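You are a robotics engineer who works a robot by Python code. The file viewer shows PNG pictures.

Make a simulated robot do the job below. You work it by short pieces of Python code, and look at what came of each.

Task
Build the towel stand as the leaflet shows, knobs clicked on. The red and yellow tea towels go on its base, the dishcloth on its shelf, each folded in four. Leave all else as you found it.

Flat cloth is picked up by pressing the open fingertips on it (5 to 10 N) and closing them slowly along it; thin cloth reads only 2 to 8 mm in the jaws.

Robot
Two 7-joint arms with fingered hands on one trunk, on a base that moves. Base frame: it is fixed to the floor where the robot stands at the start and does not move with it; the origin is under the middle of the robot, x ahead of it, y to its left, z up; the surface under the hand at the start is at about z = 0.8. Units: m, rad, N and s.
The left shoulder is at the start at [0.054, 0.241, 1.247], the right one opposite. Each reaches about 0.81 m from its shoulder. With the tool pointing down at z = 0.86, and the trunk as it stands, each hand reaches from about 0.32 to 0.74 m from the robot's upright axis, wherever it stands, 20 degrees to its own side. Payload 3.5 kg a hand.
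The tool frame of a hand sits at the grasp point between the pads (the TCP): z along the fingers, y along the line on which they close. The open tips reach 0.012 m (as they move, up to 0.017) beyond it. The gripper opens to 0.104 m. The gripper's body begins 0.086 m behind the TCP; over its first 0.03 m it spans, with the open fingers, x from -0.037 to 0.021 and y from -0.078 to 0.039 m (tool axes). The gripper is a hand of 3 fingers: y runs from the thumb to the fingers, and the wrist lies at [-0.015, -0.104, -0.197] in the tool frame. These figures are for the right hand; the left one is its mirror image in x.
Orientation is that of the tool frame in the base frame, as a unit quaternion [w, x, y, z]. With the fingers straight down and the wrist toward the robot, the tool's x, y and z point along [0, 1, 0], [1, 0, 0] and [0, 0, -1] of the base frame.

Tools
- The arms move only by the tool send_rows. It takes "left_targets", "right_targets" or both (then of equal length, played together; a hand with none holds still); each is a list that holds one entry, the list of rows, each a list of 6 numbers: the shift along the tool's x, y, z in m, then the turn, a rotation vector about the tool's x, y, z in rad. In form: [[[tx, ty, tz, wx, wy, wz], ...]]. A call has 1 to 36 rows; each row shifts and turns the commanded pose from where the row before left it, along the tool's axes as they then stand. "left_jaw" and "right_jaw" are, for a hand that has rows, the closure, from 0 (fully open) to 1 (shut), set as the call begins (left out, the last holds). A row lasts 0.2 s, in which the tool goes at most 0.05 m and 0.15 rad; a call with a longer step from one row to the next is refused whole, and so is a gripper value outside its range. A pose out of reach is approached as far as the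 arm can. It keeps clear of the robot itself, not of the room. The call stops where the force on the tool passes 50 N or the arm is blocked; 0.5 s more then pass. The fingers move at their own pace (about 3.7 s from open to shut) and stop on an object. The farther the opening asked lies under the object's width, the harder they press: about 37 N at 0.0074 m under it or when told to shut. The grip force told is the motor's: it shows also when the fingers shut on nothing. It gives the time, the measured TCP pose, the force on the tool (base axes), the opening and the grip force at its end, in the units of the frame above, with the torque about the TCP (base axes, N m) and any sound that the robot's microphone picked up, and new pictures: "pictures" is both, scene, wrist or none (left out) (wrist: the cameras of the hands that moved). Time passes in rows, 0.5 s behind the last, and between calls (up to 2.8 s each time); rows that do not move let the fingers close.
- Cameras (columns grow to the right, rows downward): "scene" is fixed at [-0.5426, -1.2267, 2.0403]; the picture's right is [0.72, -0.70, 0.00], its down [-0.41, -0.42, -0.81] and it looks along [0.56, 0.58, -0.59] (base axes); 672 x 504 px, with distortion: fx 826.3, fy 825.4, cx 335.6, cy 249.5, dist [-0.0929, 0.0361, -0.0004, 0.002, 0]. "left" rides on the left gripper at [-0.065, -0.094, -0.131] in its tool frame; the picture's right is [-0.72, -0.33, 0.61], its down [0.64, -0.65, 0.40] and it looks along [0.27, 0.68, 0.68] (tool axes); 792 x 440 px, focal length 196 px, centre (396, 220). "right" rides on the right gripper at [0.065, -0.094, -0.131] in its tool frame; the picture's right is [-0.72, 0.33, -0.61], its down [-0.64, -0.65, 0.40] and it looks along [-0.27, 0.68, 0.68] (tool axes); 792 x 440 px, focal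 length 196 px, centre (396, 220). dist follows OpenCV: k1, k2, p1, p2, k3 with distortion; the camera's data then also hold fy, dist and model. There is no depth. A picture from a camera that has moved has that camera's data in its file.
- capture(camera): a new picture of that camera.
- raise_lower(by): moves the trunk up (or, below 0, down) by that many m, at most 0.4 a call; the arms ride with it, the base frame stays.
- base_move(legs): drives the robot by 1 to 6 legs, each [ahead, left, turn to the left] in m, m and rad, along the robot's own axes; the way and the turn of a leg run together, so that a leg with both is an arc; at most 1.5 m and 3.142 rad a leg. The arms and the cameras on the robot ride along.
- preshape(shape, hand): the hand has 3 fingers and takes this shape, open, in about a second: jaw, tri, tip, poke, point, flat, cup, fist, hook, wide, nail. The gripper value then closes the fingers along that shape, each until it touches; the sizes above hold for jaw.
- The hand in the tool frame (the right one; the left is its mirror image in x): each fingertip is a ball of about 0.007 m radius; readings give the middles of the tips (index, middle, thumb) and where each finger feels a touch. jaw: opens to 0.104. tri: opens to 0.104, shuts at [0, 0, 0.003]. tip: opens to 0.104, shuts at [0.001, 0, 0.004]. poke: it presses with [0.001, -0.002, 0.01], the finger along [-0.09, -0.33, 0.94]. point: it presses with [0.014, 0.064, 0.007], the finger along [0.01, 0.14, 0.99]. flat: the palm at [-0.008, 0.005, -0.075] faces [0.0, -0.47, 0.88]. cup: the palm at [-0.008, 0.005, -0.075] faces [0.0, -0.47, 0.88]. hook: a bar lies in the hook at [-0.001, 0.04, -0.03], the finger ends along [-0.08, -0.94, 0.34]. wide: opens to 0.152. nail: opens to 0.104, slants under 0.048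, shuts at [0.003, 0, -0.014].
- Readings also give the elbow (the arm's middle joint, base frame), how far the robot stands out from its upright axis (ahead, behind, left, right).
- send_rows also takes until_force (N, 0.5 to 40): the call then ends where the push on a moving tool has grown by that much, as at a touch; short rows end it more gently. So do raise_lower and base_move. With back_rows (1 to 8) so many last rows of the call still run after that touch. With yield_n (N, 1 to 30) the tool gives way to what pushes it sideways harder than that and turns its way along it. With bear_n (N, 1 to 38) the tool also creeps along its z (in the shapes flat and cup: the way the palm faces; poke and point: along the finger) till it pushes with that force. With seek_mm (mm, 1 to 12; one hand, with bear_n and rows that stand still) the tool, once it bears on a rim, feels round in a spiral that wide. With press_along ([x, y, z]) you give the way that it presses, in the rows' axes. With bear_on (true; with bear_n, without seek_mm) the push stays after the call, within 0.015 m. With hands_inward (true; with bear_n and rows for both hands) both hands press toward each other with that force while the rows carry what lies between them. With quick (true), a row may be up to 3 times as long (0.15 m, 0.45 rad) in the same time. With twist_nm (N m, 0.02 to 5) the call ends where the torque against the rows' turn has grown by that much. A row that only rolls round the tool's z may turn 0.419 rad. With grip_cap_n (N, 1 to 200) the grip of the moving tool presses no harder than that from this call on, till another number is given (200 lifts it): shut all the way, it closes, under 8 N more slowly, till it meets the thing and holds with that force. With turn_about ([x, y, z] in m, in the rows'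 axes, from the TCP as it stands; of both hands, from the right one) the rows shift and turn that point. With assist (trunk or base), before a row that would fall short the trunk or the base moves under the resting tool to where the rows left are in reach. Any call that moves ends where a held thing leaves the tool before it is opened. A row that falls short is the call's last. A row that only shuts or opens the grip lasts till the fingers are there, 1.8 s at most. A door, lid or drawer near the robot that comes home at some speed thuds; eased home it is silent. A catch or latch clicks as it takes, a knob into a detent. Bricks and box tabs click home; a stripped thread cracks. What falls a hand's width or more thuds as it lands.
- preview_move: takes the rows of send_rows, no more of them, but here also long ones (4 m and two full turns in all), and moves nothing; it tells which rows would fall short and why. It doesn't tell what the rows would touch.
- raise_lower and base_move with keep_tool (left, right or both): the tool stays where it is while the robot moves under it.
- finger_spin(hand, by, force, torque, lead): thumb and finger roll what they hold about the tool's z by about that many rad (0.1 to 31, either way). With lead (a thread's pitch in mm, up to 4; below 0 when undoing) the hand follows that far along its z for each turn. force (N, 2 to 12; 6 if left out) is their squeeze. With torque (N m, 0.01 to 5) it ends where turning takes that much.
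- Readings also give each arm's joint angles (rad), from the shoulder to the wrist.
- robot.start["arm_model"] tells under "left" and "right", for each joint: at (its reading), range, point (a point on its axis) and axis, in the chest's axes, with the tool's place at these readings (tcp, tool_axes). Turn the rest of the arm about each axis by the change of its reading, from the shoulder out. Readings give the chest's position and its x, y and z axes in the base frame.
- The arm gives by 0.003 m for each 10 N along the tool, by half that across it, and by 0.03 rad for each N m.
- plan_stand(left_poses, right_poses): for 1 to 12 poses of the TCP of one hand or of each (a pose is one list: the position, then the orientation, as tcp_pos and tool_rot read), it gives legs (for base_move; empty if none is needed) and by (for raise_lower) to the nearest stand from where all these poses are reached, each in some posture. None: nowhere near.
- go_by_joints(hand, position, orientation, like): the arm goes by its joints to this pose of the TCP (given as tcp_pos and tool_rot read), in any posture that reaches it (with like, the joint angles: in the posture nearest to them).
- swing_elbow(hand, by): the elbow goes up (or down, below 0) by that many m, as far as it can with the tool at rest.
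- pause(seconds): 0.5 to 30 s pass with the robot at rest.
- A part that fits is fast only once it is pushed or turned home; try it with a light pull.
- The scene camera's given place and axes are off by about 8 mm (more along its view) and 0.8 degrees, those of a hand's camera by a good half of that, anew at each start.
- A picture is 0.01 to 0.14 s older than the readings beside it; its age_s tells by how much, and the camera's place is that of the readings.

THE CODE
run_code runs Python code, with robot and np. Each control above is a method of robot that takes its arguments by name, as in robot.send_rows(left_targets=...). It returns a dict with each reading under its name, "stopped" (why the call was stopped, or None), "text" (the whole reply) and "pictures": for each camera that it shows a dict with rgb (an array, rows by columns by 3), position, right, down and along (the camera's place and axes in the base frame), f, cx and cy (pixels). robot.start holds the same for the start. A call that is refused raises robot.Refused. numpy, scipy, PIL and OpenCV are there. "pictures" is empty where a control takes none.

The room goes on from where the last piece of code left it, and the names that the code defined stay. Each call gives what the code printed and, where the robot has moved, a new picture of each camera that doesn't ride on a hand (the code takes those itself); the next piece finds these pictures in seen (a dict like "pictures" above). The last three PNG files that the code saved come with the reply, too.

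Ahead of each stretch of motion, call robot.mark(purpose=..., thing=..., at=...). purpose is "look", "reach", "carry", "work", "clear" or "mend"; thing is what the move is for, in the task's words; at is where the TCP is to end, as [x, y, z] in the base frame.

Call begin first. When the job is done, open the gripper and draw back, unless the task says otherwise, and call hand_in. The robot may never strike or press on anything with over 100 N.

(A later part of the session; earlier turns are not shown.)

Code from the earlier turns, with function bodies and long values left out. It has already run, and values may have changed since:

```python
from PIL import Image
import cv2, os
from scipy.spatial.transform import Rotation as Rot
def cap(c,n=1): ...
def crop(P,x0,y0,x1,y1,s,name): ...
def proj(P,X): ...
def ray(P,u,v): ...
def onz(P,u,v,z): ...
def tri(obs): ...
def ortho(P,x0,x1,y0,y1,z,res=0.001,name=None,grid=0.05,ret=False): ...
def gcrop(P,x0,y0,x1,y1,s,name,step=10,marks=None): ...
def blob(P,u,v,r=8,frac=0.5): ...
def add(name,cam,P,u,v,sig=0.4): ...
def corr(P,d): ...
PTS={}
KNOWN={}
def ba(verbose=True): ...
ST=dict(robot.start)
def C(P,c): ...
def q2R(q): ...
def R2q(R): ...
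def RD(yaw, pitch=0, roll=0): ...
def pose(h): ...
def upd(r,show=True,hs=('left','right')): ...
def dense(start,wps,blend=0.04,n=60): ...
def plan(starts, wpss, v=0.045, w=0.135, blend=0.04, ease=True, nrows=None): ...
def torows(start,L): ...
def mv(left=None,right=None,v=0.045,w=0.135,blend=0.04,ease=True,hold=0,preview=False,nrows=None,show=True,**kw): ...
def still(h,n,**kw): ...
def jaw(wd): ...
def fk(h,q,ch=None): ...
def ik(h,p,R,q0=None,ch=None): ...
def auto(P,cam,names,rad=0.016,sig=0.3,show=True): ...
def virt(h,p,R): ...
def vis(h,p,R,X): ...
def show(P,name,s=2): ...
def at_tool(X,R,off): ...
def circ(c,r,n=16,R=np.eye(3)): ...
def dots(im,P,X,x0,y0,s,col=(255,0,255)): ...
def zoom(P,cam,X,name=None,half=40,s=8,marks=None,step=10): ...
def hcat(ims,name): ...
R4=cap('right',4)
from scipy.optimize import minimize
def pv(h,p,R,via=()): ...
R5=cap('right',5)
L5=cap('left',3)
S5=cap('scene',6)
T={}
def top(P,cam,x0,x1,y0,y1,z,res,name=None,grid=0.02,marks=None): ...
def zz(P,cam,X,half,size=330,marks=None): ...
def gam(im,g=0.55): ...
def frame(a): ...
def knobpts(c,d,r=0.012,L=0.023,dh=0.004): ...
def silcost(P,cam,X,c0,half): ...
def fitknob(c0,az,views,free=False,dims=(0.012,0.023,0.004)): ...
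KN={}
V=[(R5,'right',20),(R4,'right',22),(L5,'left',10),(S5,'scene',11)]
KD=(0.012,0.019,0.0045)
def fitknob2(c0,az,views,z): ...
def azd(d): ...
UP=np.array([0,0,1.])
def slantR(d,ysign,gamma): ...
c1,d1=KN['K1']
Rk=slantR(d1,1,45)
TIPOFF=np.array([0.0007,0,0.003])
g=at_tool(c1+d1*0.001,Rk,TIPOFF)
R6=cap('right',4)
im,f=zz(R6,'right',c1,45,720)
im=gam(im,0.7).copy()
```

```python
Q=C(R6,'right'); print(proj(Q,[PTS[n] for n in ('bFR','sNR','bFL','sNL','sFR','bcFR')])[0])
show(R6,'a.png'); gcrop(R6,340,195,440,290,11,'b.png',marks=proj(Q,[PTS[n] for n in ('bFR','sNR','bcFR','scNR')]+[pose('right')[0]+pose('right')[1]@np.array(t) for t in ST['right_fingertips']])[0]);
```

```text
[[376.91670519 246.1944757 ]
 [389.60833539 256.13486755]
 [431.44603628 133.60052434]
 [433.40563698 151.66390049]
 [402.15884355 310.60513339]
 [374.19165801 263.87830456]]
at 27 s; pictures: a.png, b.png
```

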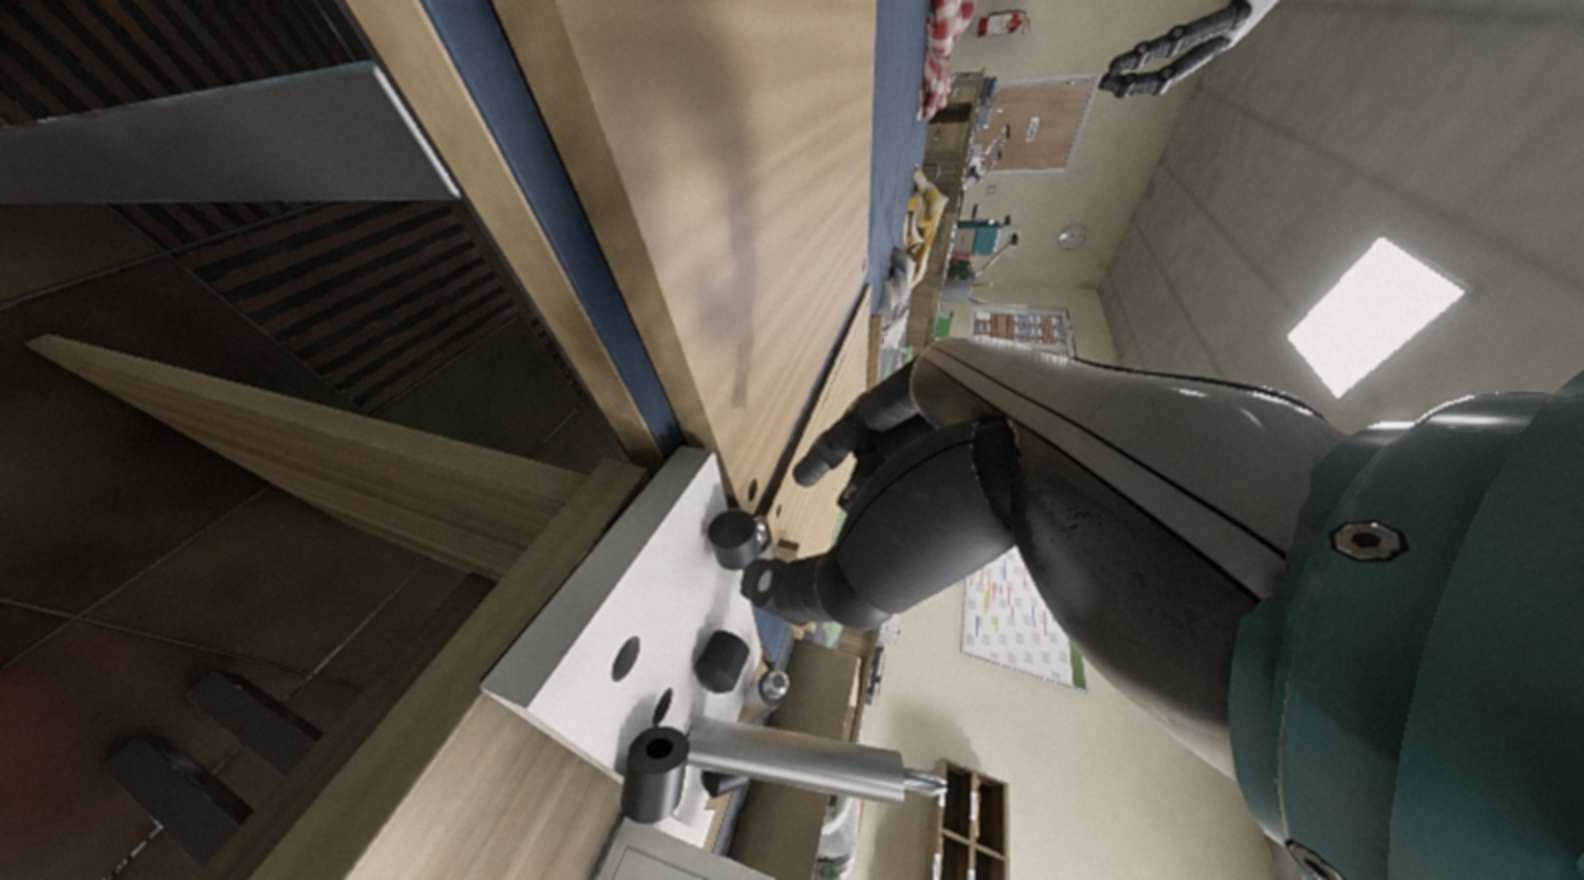

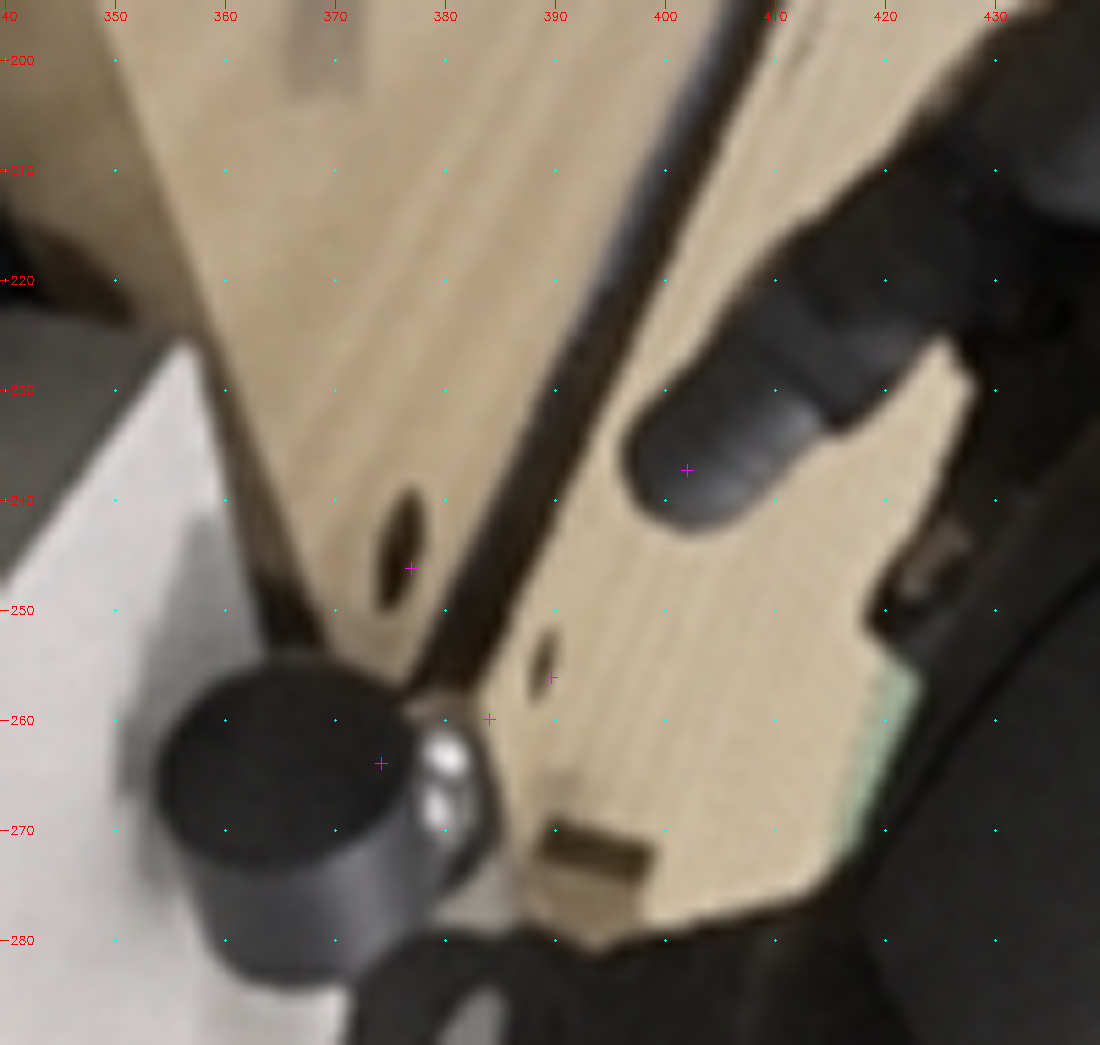

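```python
add('bFR','right',R6,376.0,244.6,0.3); add('sNR','right',R6,388.9,255.0,0.3)
p,R=pose('right'); KNOWN['tipR6']=(p+R@np.array(ST['right_fingertips'][0]),0.0006); add('tipR6','right',R6,402.6,236.2,0.5)
b=blob(R6,313,329,12); add('h1','right',R6,*b,0.4); print(b)
add('h1','right',R5,*blob(R5,284.3,313,9),0.4); add('h1','right',R4,*blob(R4,337.8,261,9),0.4); add('h1','scene',S5,*blob(S5,331.7,351,5),0.4); add('h1','left',L5,*blob(L5,463,66.2,5),0.4)
ba(); silcost.c={}
def fitknob3(c0,az,views):
    c0=np.array(c0,float)
    def mk(x):
        d=[0,0,1] if az is None else [np.cos(np.radians(az+x[3]*4)),np.sin(np.radians(az+x[3]*4)),0]
        return c0+x[:3]*.001,np.array(d,float)
    def f(x):
        c,d=mk(x); X=knobpts(c,d,*KD); return sum(silcost(P,cam,X,c0,h) for P,cam,h in views)
    s=minimize(f,np.zeros(4),method='Nelder-Mead',options=dict(initial_simplex=np.vstack([np.zeros(4),np.eye(4)*1.0]),xatol=.03,fatol=1e-5,maxfev=500))
    return mk(s.x)
for k in ('K2','K3'):
    KN[k]=fitknob3(KN[k][0],azd(KN[k][1]),V+[(R6,'right',26)]); print(k,np.round(KN[k][0],4),azd(KN[k][1]))
KN['K1']=fitknob2(KN['K1'][0],176,V[:2],KN['K2'][0][2]); print(KN['K1'])
ims=[]
for P,hf in ((R6,30),(R5,25),(R4,25)):
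    im,f=zz(P,'right',KN['K1'][0],hf,480); im=gam(im,0.7).copy()
    for u,v in f(knobpts(*KN['K1'],*KD)): cv2.circle(im,(int(u),int(v)),2,(255,0,255),-1)
    ims.append(im)
hcat(ims,'a.png')
```

```text
(np.float64(312.40985842118164), np.float64(329.0283106562066))
scene [ 0.0018  0.0008  0.006   0.0185  0.0026 -0.0042] [0.0037 0.0035 0.0036 0.0018 0.0019 0.0017]
left [-0.0011  0.0004  0.0007 -0.0078  0.0059 -0.0006] [0.0011 0.001  0.0009 0.0013 0.0021 0.0012]
right [-0.0024  0.0013  0.0045 -0.001  -0.0036 -0.0049] [0.0007 0.0005 0.0008 0.0014 0.0018 0.0011]
bFL [0.421  0.1537 0.8212] sd [0.4 0.4 0.6] res [0.1 0.  0.1 0.1 0.1 0.1]
bFR [ 0.4266 -0.1578  0.8212] sd [0.3 0.3 0.6] res [0.1 0.1 0.1 0.1 0.1 0.2 0.2 0.1 0.3]
bNL [0.1836 0.1489 0.8211] sd [0.5 0.6 0.6] res [0.2 0.2]
bNR [ 0.1896 -0.1629  0.8211] sd [0.4 0.6 0.6] res [0.1 0.1]
bcFR [ 0.4428 -0.1734  0.8212] sd [0.5 0.5 0.6] res [0.2 0.2 0.1]
h1 [ 0.3913 -0.2644  0.822 ] sd [0.4 0.4 0.6] res [0.2 0.4 0.1 0.2 0.3]
hFL [ 0.5933 -0.1979  0.82  ] sd [1.  0.9 1.7] res [0. 0.]
hNL [ 0.3731 -0.2026  0.8201] sd [0.9 0.7 2. ] res [0.1 0.2]
hNR [ 0.3757 -0.3119  0.8212] sd [0.8 0.7 1.6] res [0. 0.]
p1s [ 0.4063 -0.2849  0.9308] sd [1.  0.7 1.4] res [0.1 0.3]
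p1t [ 0.4066 -0.2852  0.9521] sd [0.7 0.6 0.8] res [0.1 0.2]
p2s [ 0.4581 -0.2842  0.9314] sd [1.2 0.7 1.4] res [0. 0.]
p2t [ 0.4585 -0.284   0.9522] sd [0.9 0.7 0.9] res [0.2 0.3]
p3t [ 0.51   -0.2831  0.9522] sd [1.1 0.7 0.9] res [0.1 0.2]
p4s [ 0.5622 -0.2808  0.9314] sd [0.7 1.  1.2] res [0.3 0.5]
p4t [ 0.5626 -0.2819  0.952 ] sd [0.6 0.7 0.8] res [0.4 0.2 0.3]
sFL [0.7121 0.1789 0.8233] sd [0.7 0.6 0.7] res [0.1 0.1 0.  0.1 0.1 0. ]
sFR [ 0.7167 -0.1326  0.8233] sd [0.6 0.4 0.7] res [0.1 0.1 0.1 0.3 0.1 0.1 0.  0.3]
sNL [0.4741 0.1748 0.8234] sd [0.4 0.5 0.7] res [0.  0.1 0.1 0.1 0.  0. ]
sNR [ 0.4789 -0.1366  0.8233] sd [0.3 0.3 0.6] res [0.  0.1 0.  0.1 0.1 0.  0.2 0.2 0.2 0.1]
scNR [ 0.4637 -0.1533  0.8232] sd [0.5 0.5 0.7] res [0.4 0.4 0.6]
tipR6 [ 0.3825 -0.1693  0.8629] sd [0.5 0.5 0.5] res [0.3]
K2 [ 0.463  -0.242   0.8322] -107.2
K3 [ 0.4354 -0.291   0.8338] -47.8
(array([ 0.40926296, -0.1975644 ,  0.83220001]), array([-0.9970253 ,  0.07707499,  0.        ]))
at 27 s; pictures: a.png
```

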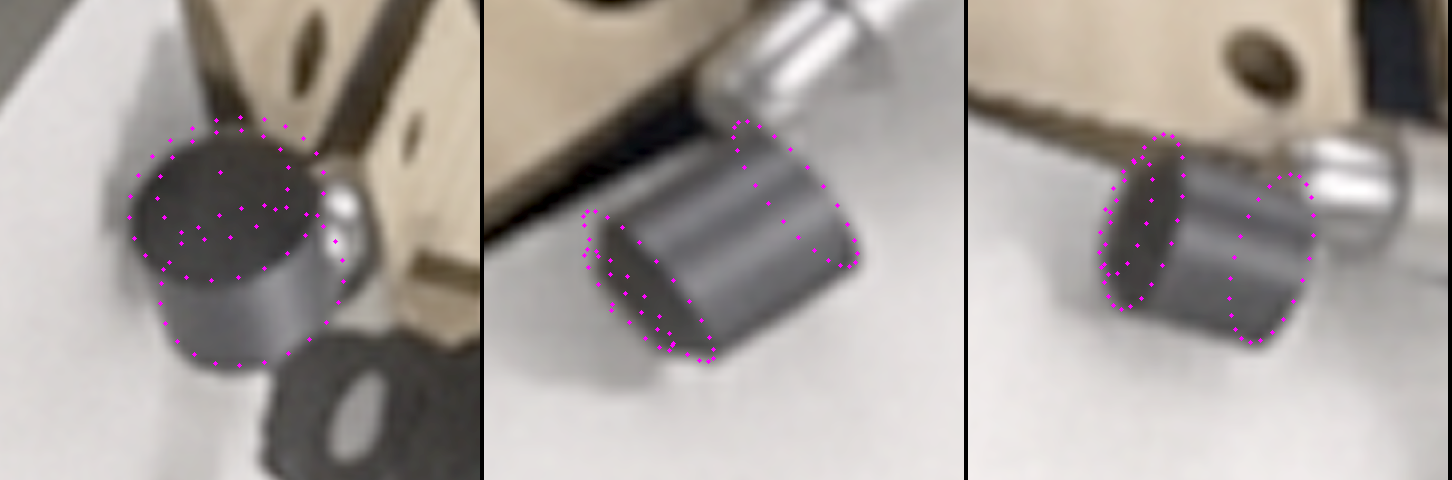

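```python
TIPOFF=np.array([-0.0003,-0.0005,0.0037])
c1=np.array([0.4093,-0.198,0.8323]); d1=KN['K1'][1]; Rk=slantR(d1,1,45)
g=at_tool(c1+d1*0.001,Rk,TIPOFF)
mv(right=[(g,Rk)],v=0.018)
r=still('right',2,right_jaw=1.0,grip_cap_n=6); print(ST['right_fingertips'])
R7=cap('right',3); im,f=zz(R7,'right',c1,50,600); Image.fromarray(gam(im,0.7)).save('a.png')
```

```text
t 27.7 stopped: None
  right [ 0.4057 -0.1961  0.8348] yaw 85.8 z [ 0.71 -0.05 -0.7 ] F [-2.3, 0.0, 1.7] w 0.0425 g 0.1
  | right joints allow a turn about the tool's z of: [1.222, -3.84]
t 29.6 stopped: None
  right [ 0.4054 -0.1963  0.8349] yaw 85.8 z [ 0.71 -0.05 -0.7 ] F [-2.5, 0.0, 1.3] w 0.0176 g 6.2
  | left_mean force: [0.47, 0.28, -0.63] | right_mean force: [-2.34, -0.04, 1.63] | right_touch: [[0.0007, 0.0098, 0.0038], -, [0.0006, -0.0142, 0.0025]] | right joints allow a turn about the tool's z of: [1.222, -3.84]
[[0.0005, 0.0138, 0.0036], [-0.0095, -0.004, -0.0517], [0.0003, -0.0191, 0.0032]]
at 30 s; pictures: scene, a.png
```

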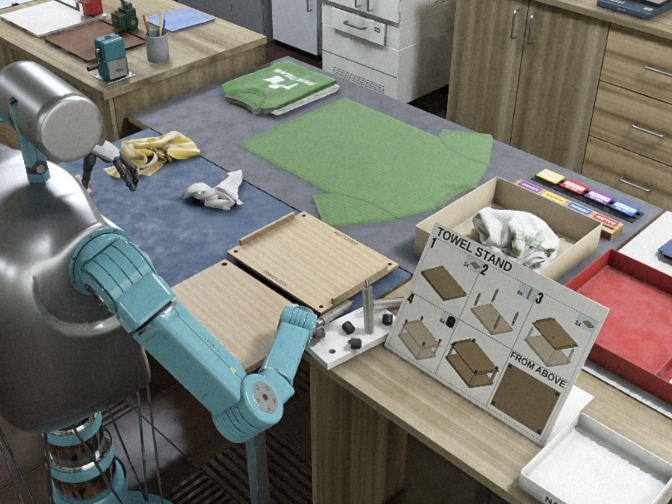

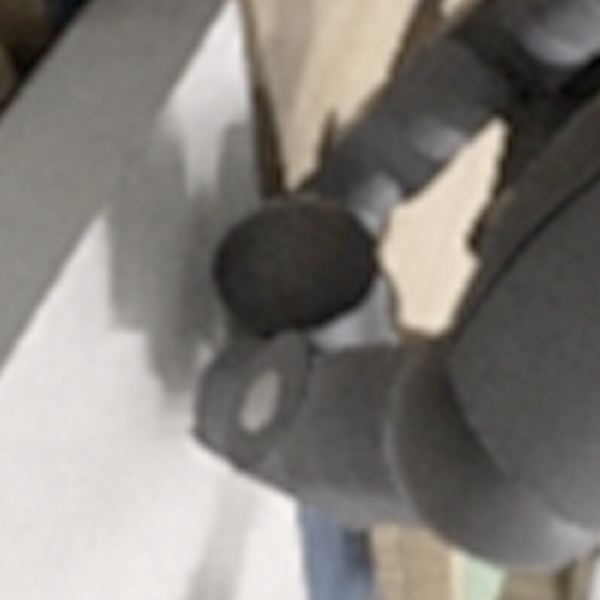

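```python
p,R=pose('right'); KOFF=np.array([0.0004,-0.0022,0.0034])+R.T@(-d1*0.001)
Rs=RD(15,0,45); tgt=np.array([0.43,-0.36,0.801+0.0095]); g=at_tool(tgt,Rs,KOFF)
robot.mark(purpose="mend",thing="toppled knob, stood up on the desk",at=[float(x) for x in g])
wp=[(p+[-0.015,0,0.035],R),((0.385,-0.30,0.885),RD(45,0,20)),(g+[0,0,0.035],Rs),(g+[0,0,0.008],Rs)]
mv(right=wp,preview=True)
mv(right=wp,blend=0.025)
R8=cap('right',3); show(R8,'a.png',1.5)
```

```text
18 rows: right hand would fall short: row 17, 18 (row 17: the arm is stretched; short by 0.007 m and 0.035 rad; the last pose is in reach with the trunk moved by -0.1 m; with assist the robot looks for a place from which the rows are in reach)
right fingertips at the last pose, as now bent (base frame): [[0.446, -0.355, 0.819], [0.441, -0.405, 0.853], [0.414, -0.365, 0.819]]
t 33.5 stopped: None
  right [ 0.4302 -0.3574  0.8445] yaw 16.5 z [-0.19  0.66 -0.72] F [1.5, 1.0, 0.2] w 0.0176 g 6.2
  | right_touch: [[0.0014, 0.0094, 0.0041], -, [-0.0001, -0.0139, 0.002]] | right hand out of reach, approached as far as the arm can: row 17 (row 17: the arm is stretched; short by 0.007 m and 0.035 rad) | right joints allow a turn about the tool's z of: [0.0, 0.0]
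at 33 s; pictures: scene, a.png
```

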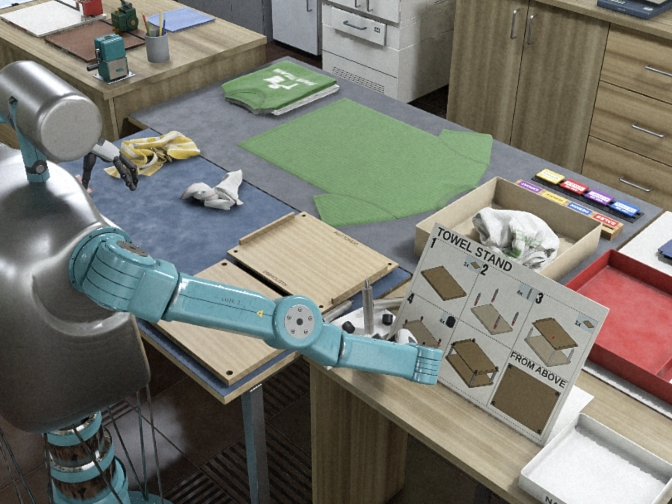

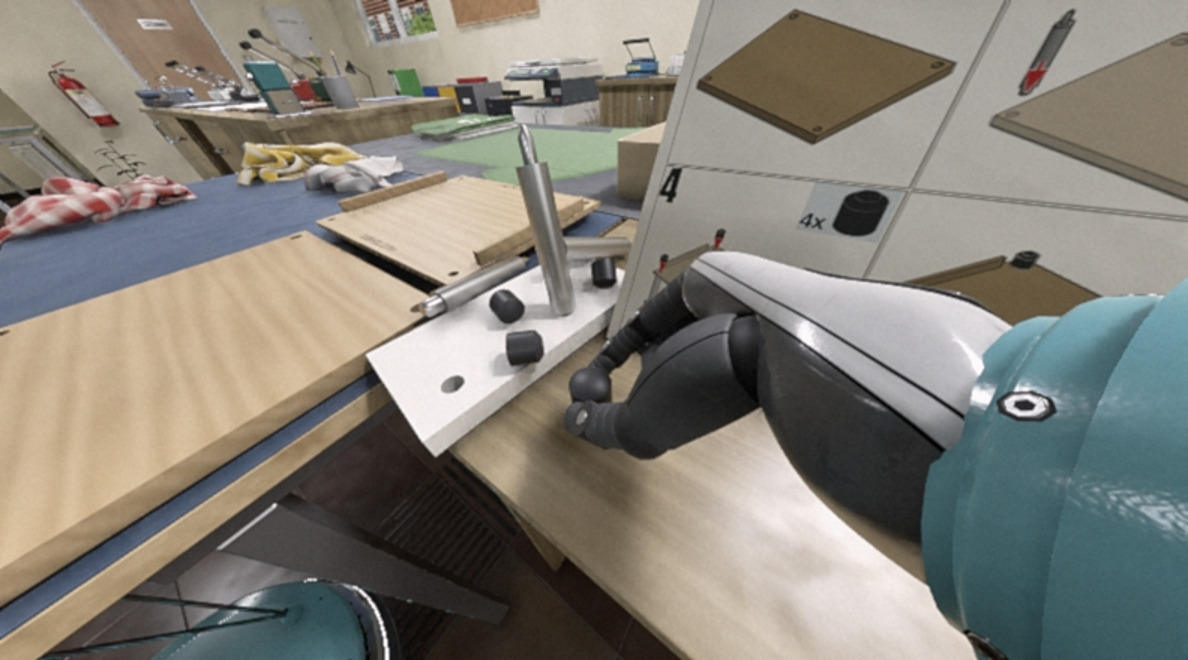

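```python
r=upd(robot.raise_lower(by=-0.1,keep_tool='both'))
print(ST['chest position'],ST['chest axes'],ST['trunk travel left (down, up)'],ST['stands out'],ST['right_elbow'],ST['right_joint angles'])
R8=cap('right',3); p,R=pose('right'); cc=p+R@KOFF; dd=R@np.array([0.7071,0,-0.7071])
im,f=zz(R8,'right',cc,35,600); im=gam(im,0.7).copy()
for u,v in f(knobpts(cc,dd,*KD)): cv2.circle(im,(int(u),int(v)),2,(255,0,255),-1)
Image.fromarray(im).save('a.png')
def safe(**kw):
    pk={k:v for k,v in kw.items() if k in('left','right','v','w','blend','ease','nrows')}
    wp={h:pk[h] for h in('left','right') if h in pk}; st={h:pose(h) for h in wp}
    L=plan(st,wp,pk.get('v',0.045),pk.get('w',0.135),pk.get('blend',0.04),pk.get('ease',True),pk.get('nrows'))
    N=len(next(iter(L.values())))
    if N>36:
        ii=np.unique(np.round(np.linspace(0,N-1,36)).astype(int)); L={h:[L[h][i] for i in ii] for h in L}
    t=robot.preview_move(**{h+'_targets':[torows(st[h],L[h])] for h in wp})['text']
    if 'every row is in reach' not in t: raise RuntimeError(t)
    return mv(**kw)
```

```text
t 34.3 stopped: None
  left [0.2501 0.3599 1.0299] yaw -44.8 z [-0. -0. -1.] F [0.9, 0.2, -0.6] w 0.1036 g 0.1
  right [ 0.4309 -0.3587  0.844 ] yaw 16.5 z [-0.19  0.66 -0.72] F [1.9, 2.1, 0.0] w 0.0176 g 6.2
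  | right_touch: [[0.0006, 0.0091, 0.0034], -, [-0.0002, -0.0138, 0.0018]] | right hand out of reach, approached as far as the arm can: row 1
[-0.0749, -0.0001, 1.2459] [[0.9952, 0.0, -0.0976], [0.0, 1.0, 0.0001], [0.0976, -0.0001, 0.9952]] [-0.339, 0.415] [0.6, 0.24, 0.61, 0.59] [0.182, -0.382, 1.12] [1.087, 0.529, -0.421, 0.038, 1.728, -1.339, -0.977]
at 34 s; pictures: scene, a.png
```

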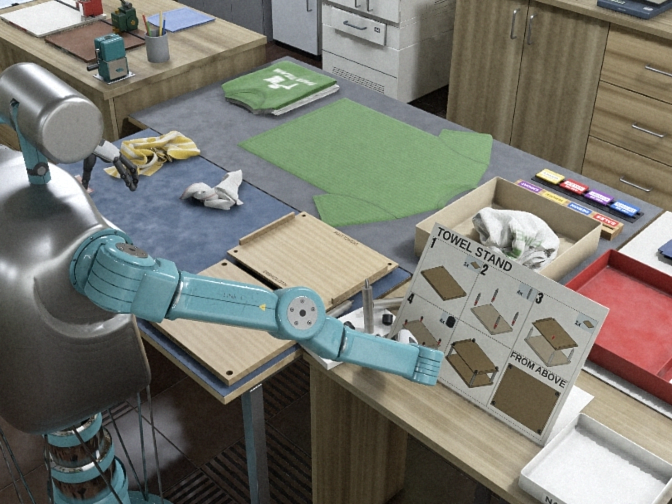

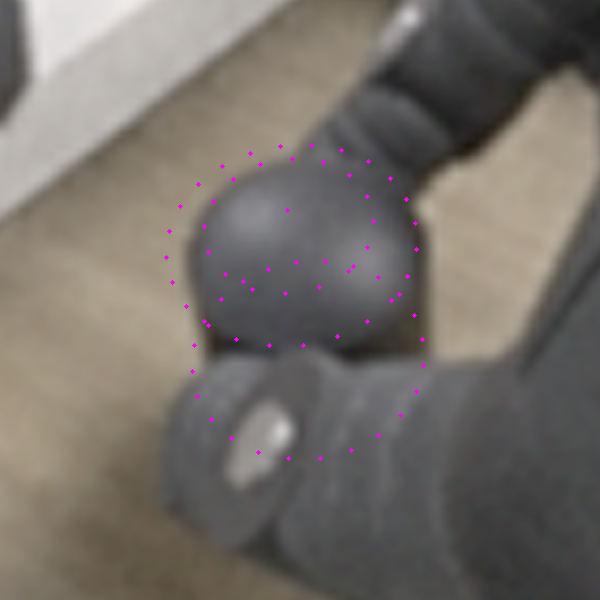

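```python
r=upd(robot.raise_lower(by=-0.036,until_force=3),hs=('right',))
p,R=pose('right'); print('knob centre',p+R@KOFF,ST['chest position'],ST['chest axes'])
R8=cap('right',3); cc=p+R@KOFF
im,f=zz(R8,'right',cc,50,600); Image.fromarray(gam(im,0.7)).save('a.png')
```

```text
t 35.4 stopped: None
  right [ 0.4317 -0.3591  0.8349] yaw 16.6 z [-0.2   0.67 -0.72] F [1.1, 1.5, 0.3] w 0.0176 g 5.7
  | right_touch: [[0.0009, 0.0088, 0.004], -, [0.0001, -0.0138, 0.0021]] | right hand out of reach, approached as far as the arm can: row 1
knob centre [ 0.42884502 -0.35719236  0.83173012] [-0.0723, 0.0, 1.2364] [[0.9945, 0.0, -0.1045], [0.0, 1.0, 0.0], [0.1045, 0.0, 0.9945]]
at 35 s; pictures: scene, a.png
```

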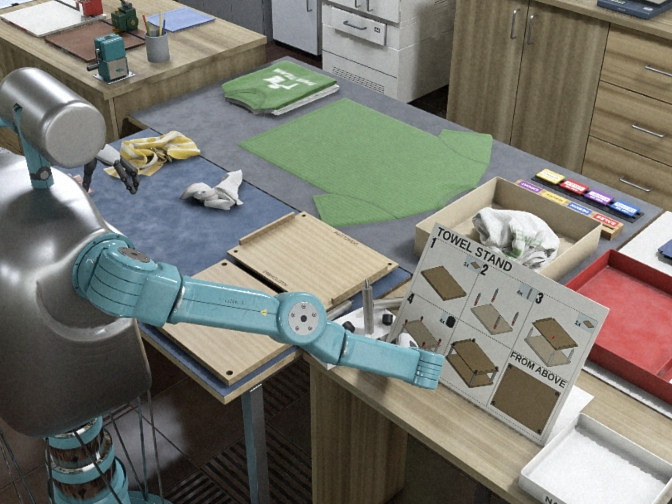

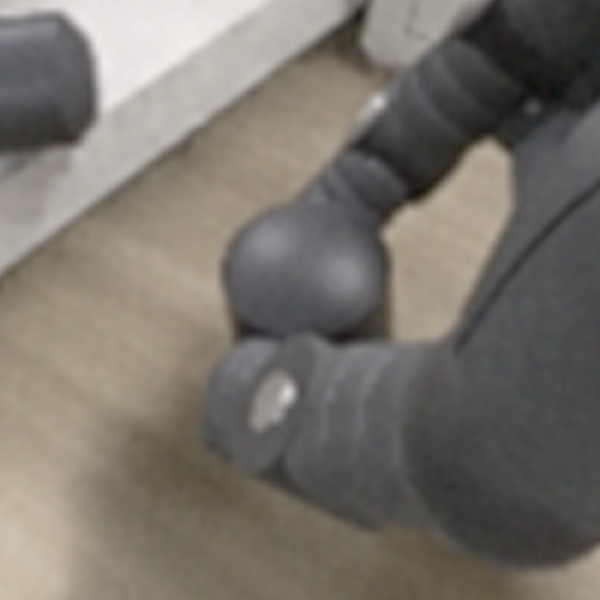

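```python
Rs=RD(-25,0,45); g=at_tool([0.43,-0.36,0.801+0.0095],Rs,KOFF)
p,R=pose('right')
safe(right=[(g+[0,0,0.02],Rs),(g+[0,0,0.007],Rs)],blend=0.01)
print(ST['right_joint angles'])
```

```text
Traceback (most recent call last):
  File "code30", line 4, in <module>
    safe(right=[(g+[0,0,0.02],Rs),(g+[0,0,0.007],Rs)],blend=0.01)
    ~~~~^^^^^^^^^^^^^^^^^^^^^^^^^^^^^^^^^^^^^^^^^^^^^^^^^^^^^^^^^
  File "code28", line 16, in safe
    if 'every row is in reach' not in t: raise RuntimeError(t)
                                         ^^^^^^^^^^^^^^^^^^^^^
RuntimeError: right hand would fall short: row 2, 3, 4, 5, 6, 7, 8 (row 2: joint 4 at its end (1 is at the shoulder); short by 0.001 m and 0.087 rad; another posture of the arm reaches the last pose; with assist the robot looks for a place from which the rows are in reach)
right fingertips at the last pose, as now bent (base frame): [[0.444, -0.366, 0.818], [0.408, -0.406, 0.856], [0.414, -0.353, 0.818]]
at 35 s; pictures: scene
```

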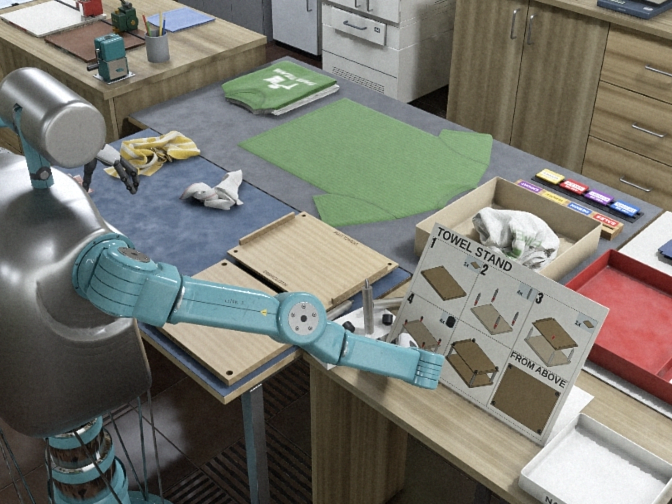

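```python
q=np.array(ST['right_joint angles']); print(q)
for yaw,dz in ((-25,0.04),(-10,0.04)):
    Rs=RD(yaw,0,45); g=at_tool([0.43,-0.36,0.801+0.0095],Rs,KOFF)
    q0=q.copy(); q0[3]=0.9; q0[0]-=0.35
    q1,e,ea,pts=ik('right',g+[0,0,dz],Rs,q0); print(np.round(q1,2),e,ea,'elbow',np.round(pts[3],3))
    print(np.round([fk('right',q+(q1-q)*t)[0] for t in np.linspace(0,1,6)],3).tolist())
    print(pv('right',g+[0,0,dz],Rs))
p,R=pose('right')
print(pv('right',p+[-0.06,0.01,0.04],R))
```

```text
[ 1.087  0.532 -0.387  0.049  1.696 -1.346 -0.967]
[ 0.24  0.36  0.32  1.5   0.94 -0.99  0.23] 2.491477485369196e-06 1.0699255922678827e-05 elbow [ 0.012 -0.356  0.962]
[[0.431, -0.359, 0.835], [0.438, -0.324, 0.813], [0.444, -0.304, 0.803], [0.447, -0.304, 0.806], [0.444, -0.325, 0.822], [0.431, -0.363, 0.854]]
right hand would fall short: row 1 (row 1: joint 4 at its end (1 is at the shoulder); short by 0.019 m and 0.716 rad; another posture of the arm reaches the last pose; with assist the robot looks for a place from which the rows are in reach)
right fingertips at the last pose, as now bent (base frame): [[0.444, -0.366, 0.851], [0.409, -0.406, 0.889], [0.414, -0.353, 0.851]]
[ 0.35  0.7  -0.08  1.26  1.5  -0.87 -0.02] 2.4892707181297658e-06 9.251840873902717e-06 elbow [ 0.031 -0.434  1.017]
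[[0.431, -0.359, 0.835], [0.437, -0.365, 0.818], [0.441, -0.37, 0.811], [0.441, -0.373, 0.815], [0.439, -0.371, 0.829], [0.432, -0.363, 0.854]]
right hand would fall short: row 1 (row 1: joint 4 at its end (1 is at the shoulder); short by 0.019 m and 0.454 rad; another posture of the arm reaches the last pose; with assist the robot looks for a place from which the rows are in reach)
right fingertips at the last pose, as now bent (base frame): [[0.446, -0.362, 0.851], [0.421, -0.41, 0.889], [0.413, -0.357, 0.851]]
right hand would fall short: row 1 (row 1: joint 4 at its end (1 is at the shoulder); short by 0.072 m and 0.0 rad; another posture of the arm reaches the last pose; with assist the robot looks for a place from which the rows are in reach)
right fingertips at the last pose, as now bent (base frame): [[0.384, -0.342, 0.872], [0.383, -0.395, 0.911], [0.353, -0.352, 0.872]]
at 35 s; pictures: scene
```

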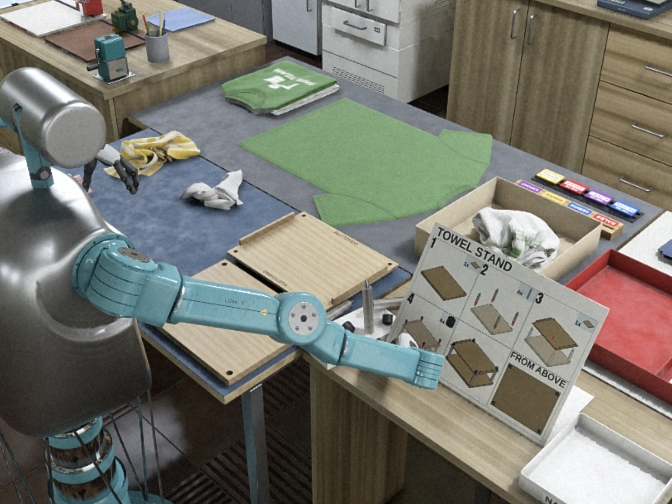

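```python
Rs=RD(5,0,45); gp=np.array([0.42,-0.37,0.885])
q0=q.copy(); q0[3]=0.9; q0[0]-=0.35
q1,e,ea,pts=ik('right',gp,Rs,q0); print(np.round(q1,2),e,ea,'elbow',np.round(pts[3],3))
path=np.array([fk('right',q+(q1-q)*t)[0] for t in np.linspace(0,1,8)]); print(np.round(path,3).tolist())
if path[:,2].min()>0.826 and path[:,0].max()<0.445:
    r=upd(robot.go_by_joints(hand='right',position=gp.tolist(),orientation=R2q(Rs),like=q1.tolist()),hs=('right',)); print(ST['right_joint angles'])
```

```text
[ 0.53  0.79 -0.2   1.08  1.72 -1.11 -0.28] 1.6951483235506067e-06 5.404887552522033e-06 elbow [ 0.063 -0.451  1.049]
[[0.431, -0.359, 0.835], [0.436, -0.368, 0.834], [0.438, -0.375, 0.836], [0.439, -0.38, 0.841], [0.437, -0.383, 0.849], [0.434, -0.382, 0.859], [0.428, -0.378, 0.871], [0.42, -0.37, 0.885]]
t 37.6 stopped: None
  right [ 0.4198 -0.3705  0.8848] yaw 5.0 z [-0.06  0.71 -0.7 ] F [2.2, 1.0, 0.7] w 0.0176 g 6.0
  | right_touch: [[0.001, 0.0094, 0.0038], -, [-0.0001, -0.0139, 0.0019]]
[0.532, 0.796, -0.209, 1.08, 1.738, -1.11, -0.281]
at 38 s; pictures: scene
```

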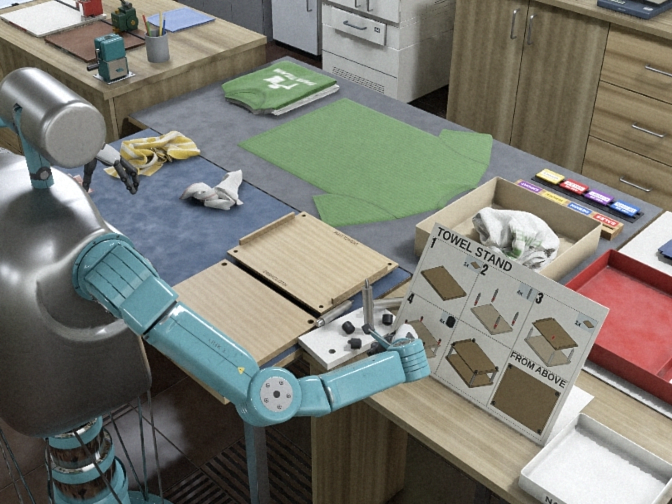

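```python
r=upd(robot.raise_lower(by=-0.062))
print(ST['chest position'],ST['chest axes'],ST['right_joint angles'])
p,R=pose('right'); print('knob',p+R@KOFF)
r=safe(right=[(p+[0,0,-(p+R@KOFF)[2]+0.801+0.0095-0.005],R)],v=0.004,ease=False,until_force=3)
p,R=pose('right'); print('knob',p+R@KOFF)
R8=cap('right',3); cc=p+R@KOFF
im,f=zz(R8,'right',cc,50,600); Image.fromarray(gam(im,0.7)).save('a.png')
```

```text
t 39.0 stopped: None
  left [0.25   0.3605 0.96  ] yaw -44.8 z [ 0. -0. -1.] F [0.6, 0.0, -1.4] w 0.1036 g 0.1
  right [ 0.4193 -0.3704  0.8236] yaw 5.0 z [-0.06  0.7  -0.71] F [1.2, 2.9, -0.1] w 0.0176 g 6.0
  | right_touch: [[0.0009, 0.0095, 0.0039], -, [0.0008, -0.0135, 0.0023]]
[-0.0552, 0.0001, 1.1748] [[0.9882, 0.0, -0.1533], [0.0, 1.0, -0.0001], [0.1533, 0.0001, 0.9882]] [0.478, 0.698, 0.047, 1.185, 1.538, -1.234, -0.232]
knob [ 0.41685836 -0.3679167   0.82048395]
t 40.5 stopped: stopped in row 4 (right hand): the force on the tool changed by as much as was asked; the commanded pose now lies on the row's line, as far along as the tool got
  right [ 0.4202 -0.3697  0.8124] yaw 5.0 z [-0.06  0.7  -0.71] F [2.2, 1.7, 1.7] w 0.0178 g 5.9
  | right_touch: [[0.0003, 0.0104, 0.0045], -, [0.0012, -0.0126, 0.0015]] | right joints allow a turn about the tool's z of: [2.269, -0.524] | stopped in row 4 (right hand): the force on the tool changed by as much as was asked; the commanded pose now lies on the row's line, as far along as the tool got
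knob [ 0.41775836 -0.3672167   0.80928395]
at 40 s; pictures: scene, a.png
```

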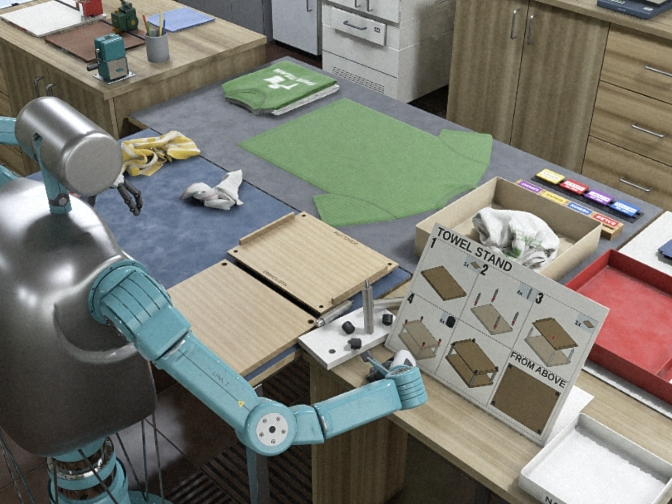

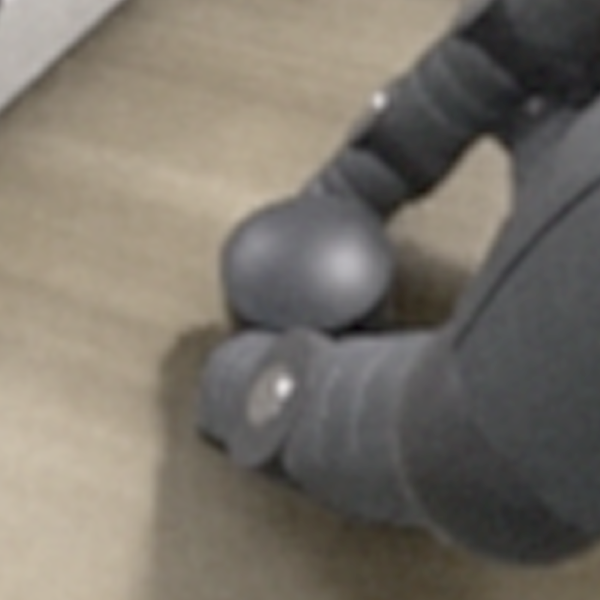

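```python
KUP={'K1':cc.copy()}
c3,d3=KN['K3']; d3=np.array([np.cos(np.radians(-46)),np.sin(np.radians(-46)),0]); Rk=slantR(d3,-1,25); g=at_tool(c3+d3*0.001,Rk,TIPOFF)
robot.mark(purpose="mend",thing="second toppled knob",at=[float(x) for x in g])
still('right',1,right_jaw=jaw(0.044))
p,R=pose('right')
safe(right=[(p-R[:,2]*0.03+[0,0,0.02],R),(g-Rk[:,2]*0.045,Rk)],blend=0.02)
print(ST['right_joint angles'])
R9=cap('right',4); ims=[]
im,f=zz(R9,'right',c3,55,720); im=gam(im,0.7).copy()
for u,v in f(knobpts(c3,d3,*KD)): cv2.circle(im,(int(u),int(v)),2,(255,0,255),-1)
Image.fromarray(im).save('a.png')
```

```text
t 41.9 stopped: None
  right [ 0.4202 -0.3697  0.8119] yaw 5.0 z [-0.07  0.7  -0.71] F [2.2, 1.8, 0.7] w 0.0438 g 0.0
  | left_mean force: [0.54, 0.02, -0.89] | right_mean force: [2.22, 1.76, 1.15] | right joints allow a turn about the tool's z of: [2.269, -0.524]
t 44.1 stopped: None
  right [ 0.4499 -0.3065  0.8792] yaw 44.1 z [-0.29  0.31 -0.91] F [1.1, 0.9, -0.4] w 0.044 g 0.1
  | right joints allow a turn about the tool's z of: [2.618, -0.349]
[0.967, 0.611, -0.305, 1.023, 1.398, -1.576, -0.635]
at 44 s; pictures: scene, a.png
```

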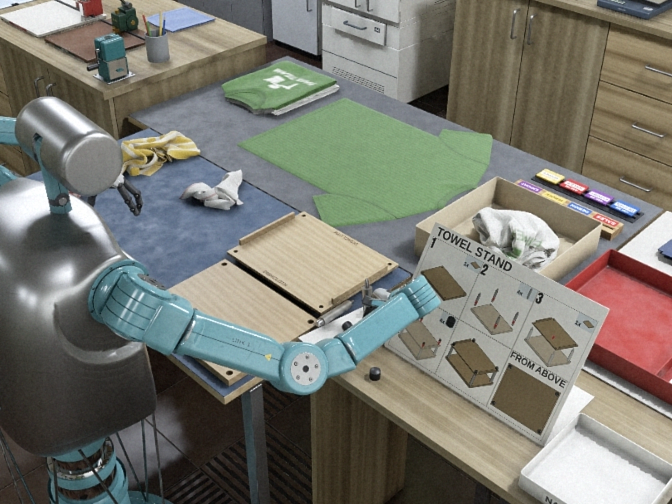

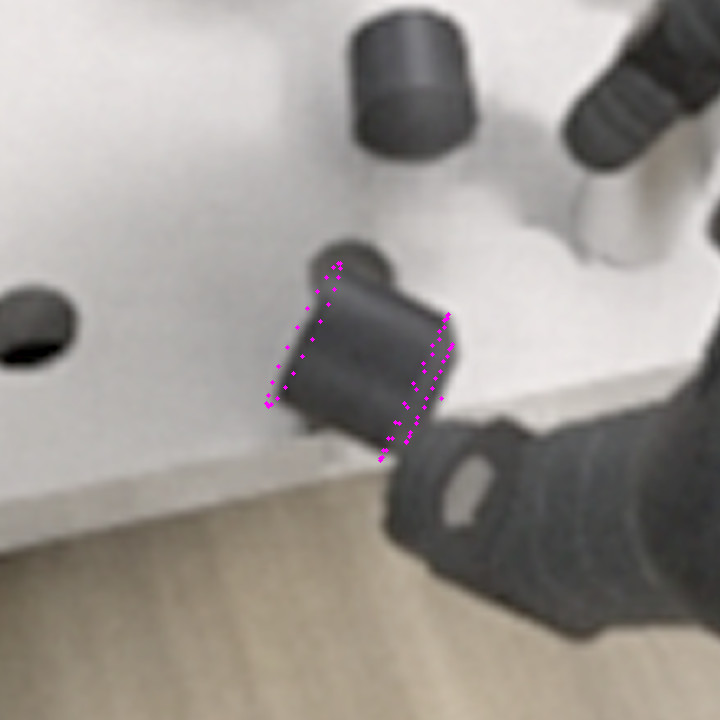

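```python
L9=cap('left',3); S9=cap('scene',4)
r6,r8=C(R6,'right'),C(R8,'right')
r5,l5,s5=C(R5,'right'),C(L5,'left'),C(S5,'scene')
gcrop(R6,330,345,490,415,9,'b.png');
p,R=pose('right')
grid=np.array([p+R@np.array([0,y,z]) for y in (0.02,0.04,0.06) for z in (0,-0.04,-0.08)])
a=zoom(L9,'left',p+[0.02,0.02,0.02],half=45,s=9,marks=grid); b=zoom(R9,'right',p+[0.02,0.02,0.02],half=70,s=5,marks=np.array([T['Ct'],T['Cs'],T['Cf']]))
hcat([a,b],'a.png')
```

```text
at 44 s; pictures: b.png, a.png
```

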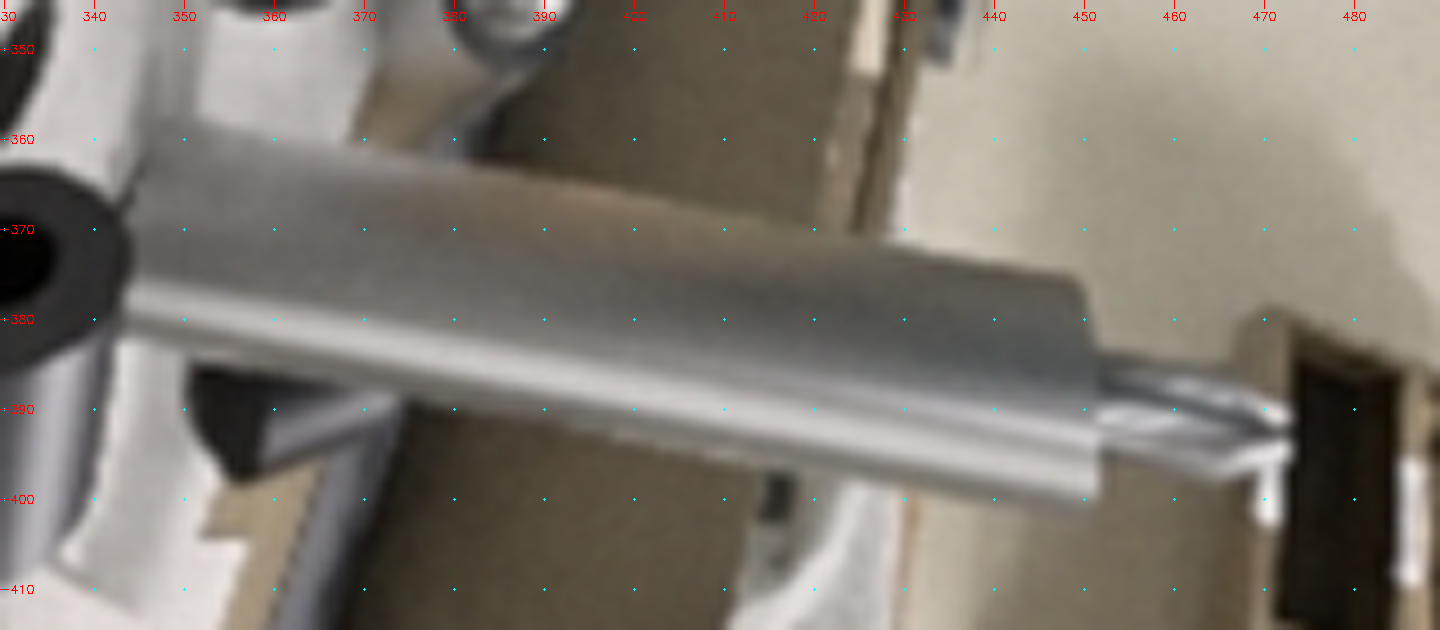

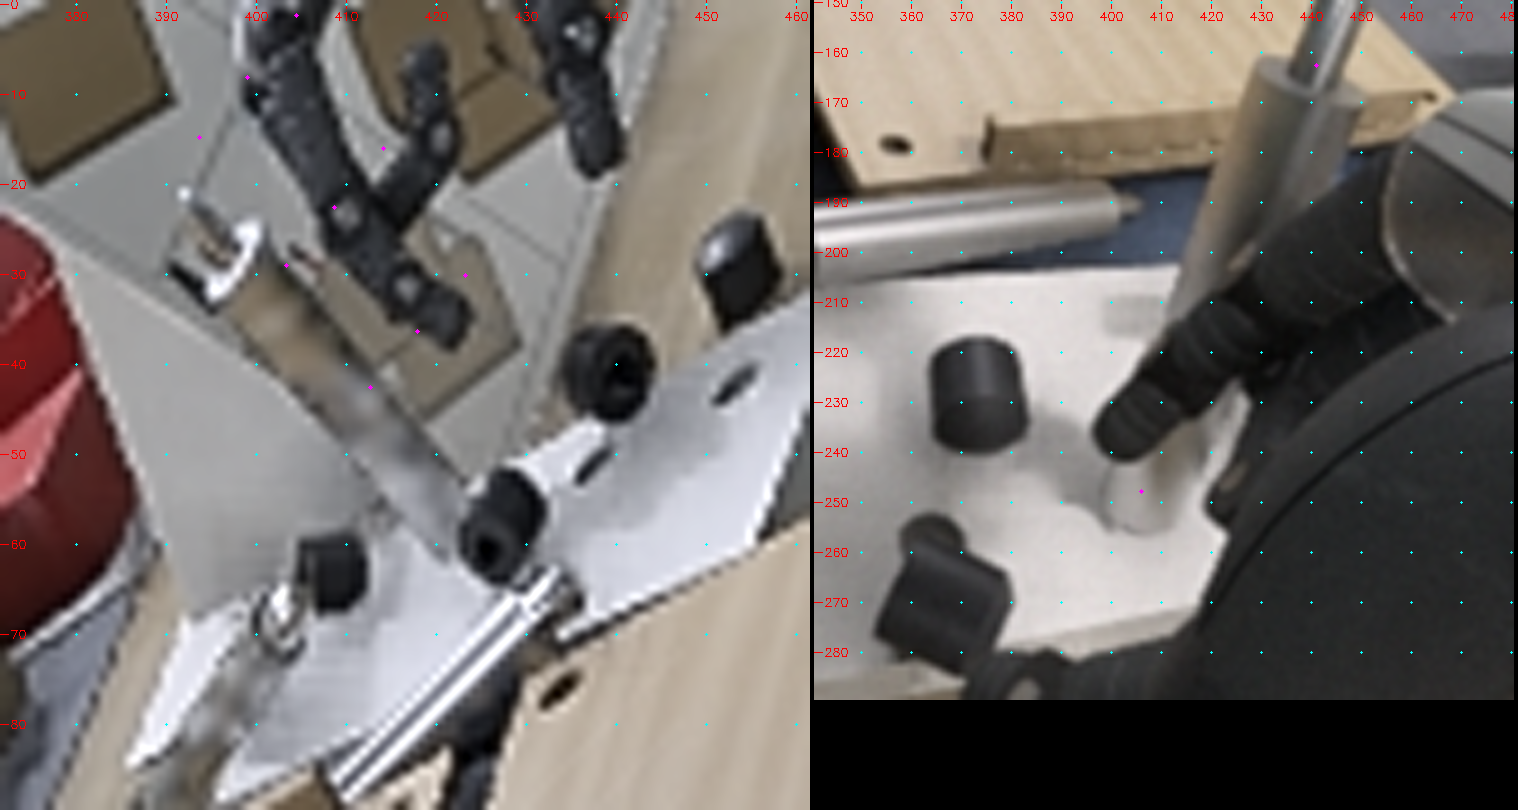

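```python
c3b,_=fitknob3(c3,-46,[(R9,'right',26),(R5,'right',20),(R6,'right',26),(L9,'left',10)]); print(c3b,azd(_))
c3=c3b; d3=_
Rk0=slantR(d3,-1,25)
Rk=Rot.from_rotvec(d3*np.radians(20)).as_matrix()@Rk0
if Rk[:,2]@Rk0[:,1]<0: Rk=Rot.from_rotvec(-d3*np.radians(20)).as_matrix()@Rk0
print(np.round(Rk,2))
TIPOFF=np.array([0.0003,-0.0015,0.0035])
g=at_tool(c3+d3*0.001,Rk,TIPOFF)
safe(right=[(g-Rk[:,2]*0.02,Rk),(g,Rk)],v=0.015,blend=0.008,right_jaw=jaw(0.038))
r=still('right',2,right_jaw=1.0,grip_cap_n=6); print(ST['right_fingertips'])
R7=cap('right',3); im,f=zz(R7,'right',c3,50,600); Image.fromarray(gam(im,0.7)).save('a.png')
```

```text
[ 0.43609885 -0.2910584   0.83364126] -48.2
[[-0.71  0.7  -0.05]
 [ 0.58  0.63  0.52]
 [ 0.4   0.34 -0.85]]
t 45.6 stopped: None
  right [ 0.4387 -0.2923  0.8365] yaw 41.5 z [-0.05  0.53 -0.85] F [1.1, 1.2, 0.2] w 0.0385 g 0.0
  | right joints allow a turn about the tool's z of: [3.316, -0.524]
t 47.3 stopped: None
  right [ 0.4386 -0.2927  0.8366] yaw 41.6 z [-0.05  0.52 -0.85] F [0.8, 1.3, 0.2] w 0.0156 g 6.5
  | left_mean force: [0.63, 0.24, -1.24] | right_mean force: [1.08, 1.4, 0.24] | right_touch: [[0.0001, 0.0094, 0.0038], -, [0.0012, -0.0139, 0.0041]] | right joints allow a turn about the tool's z of: [3.316, -0.524]
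[[0.0002, 0.0142, 0.0043], [-0.0083, -0.0034, -0.0525], [-0.0003, -0.0188, 0.0026]]
at 47 s; pictures: scene, a.png
```

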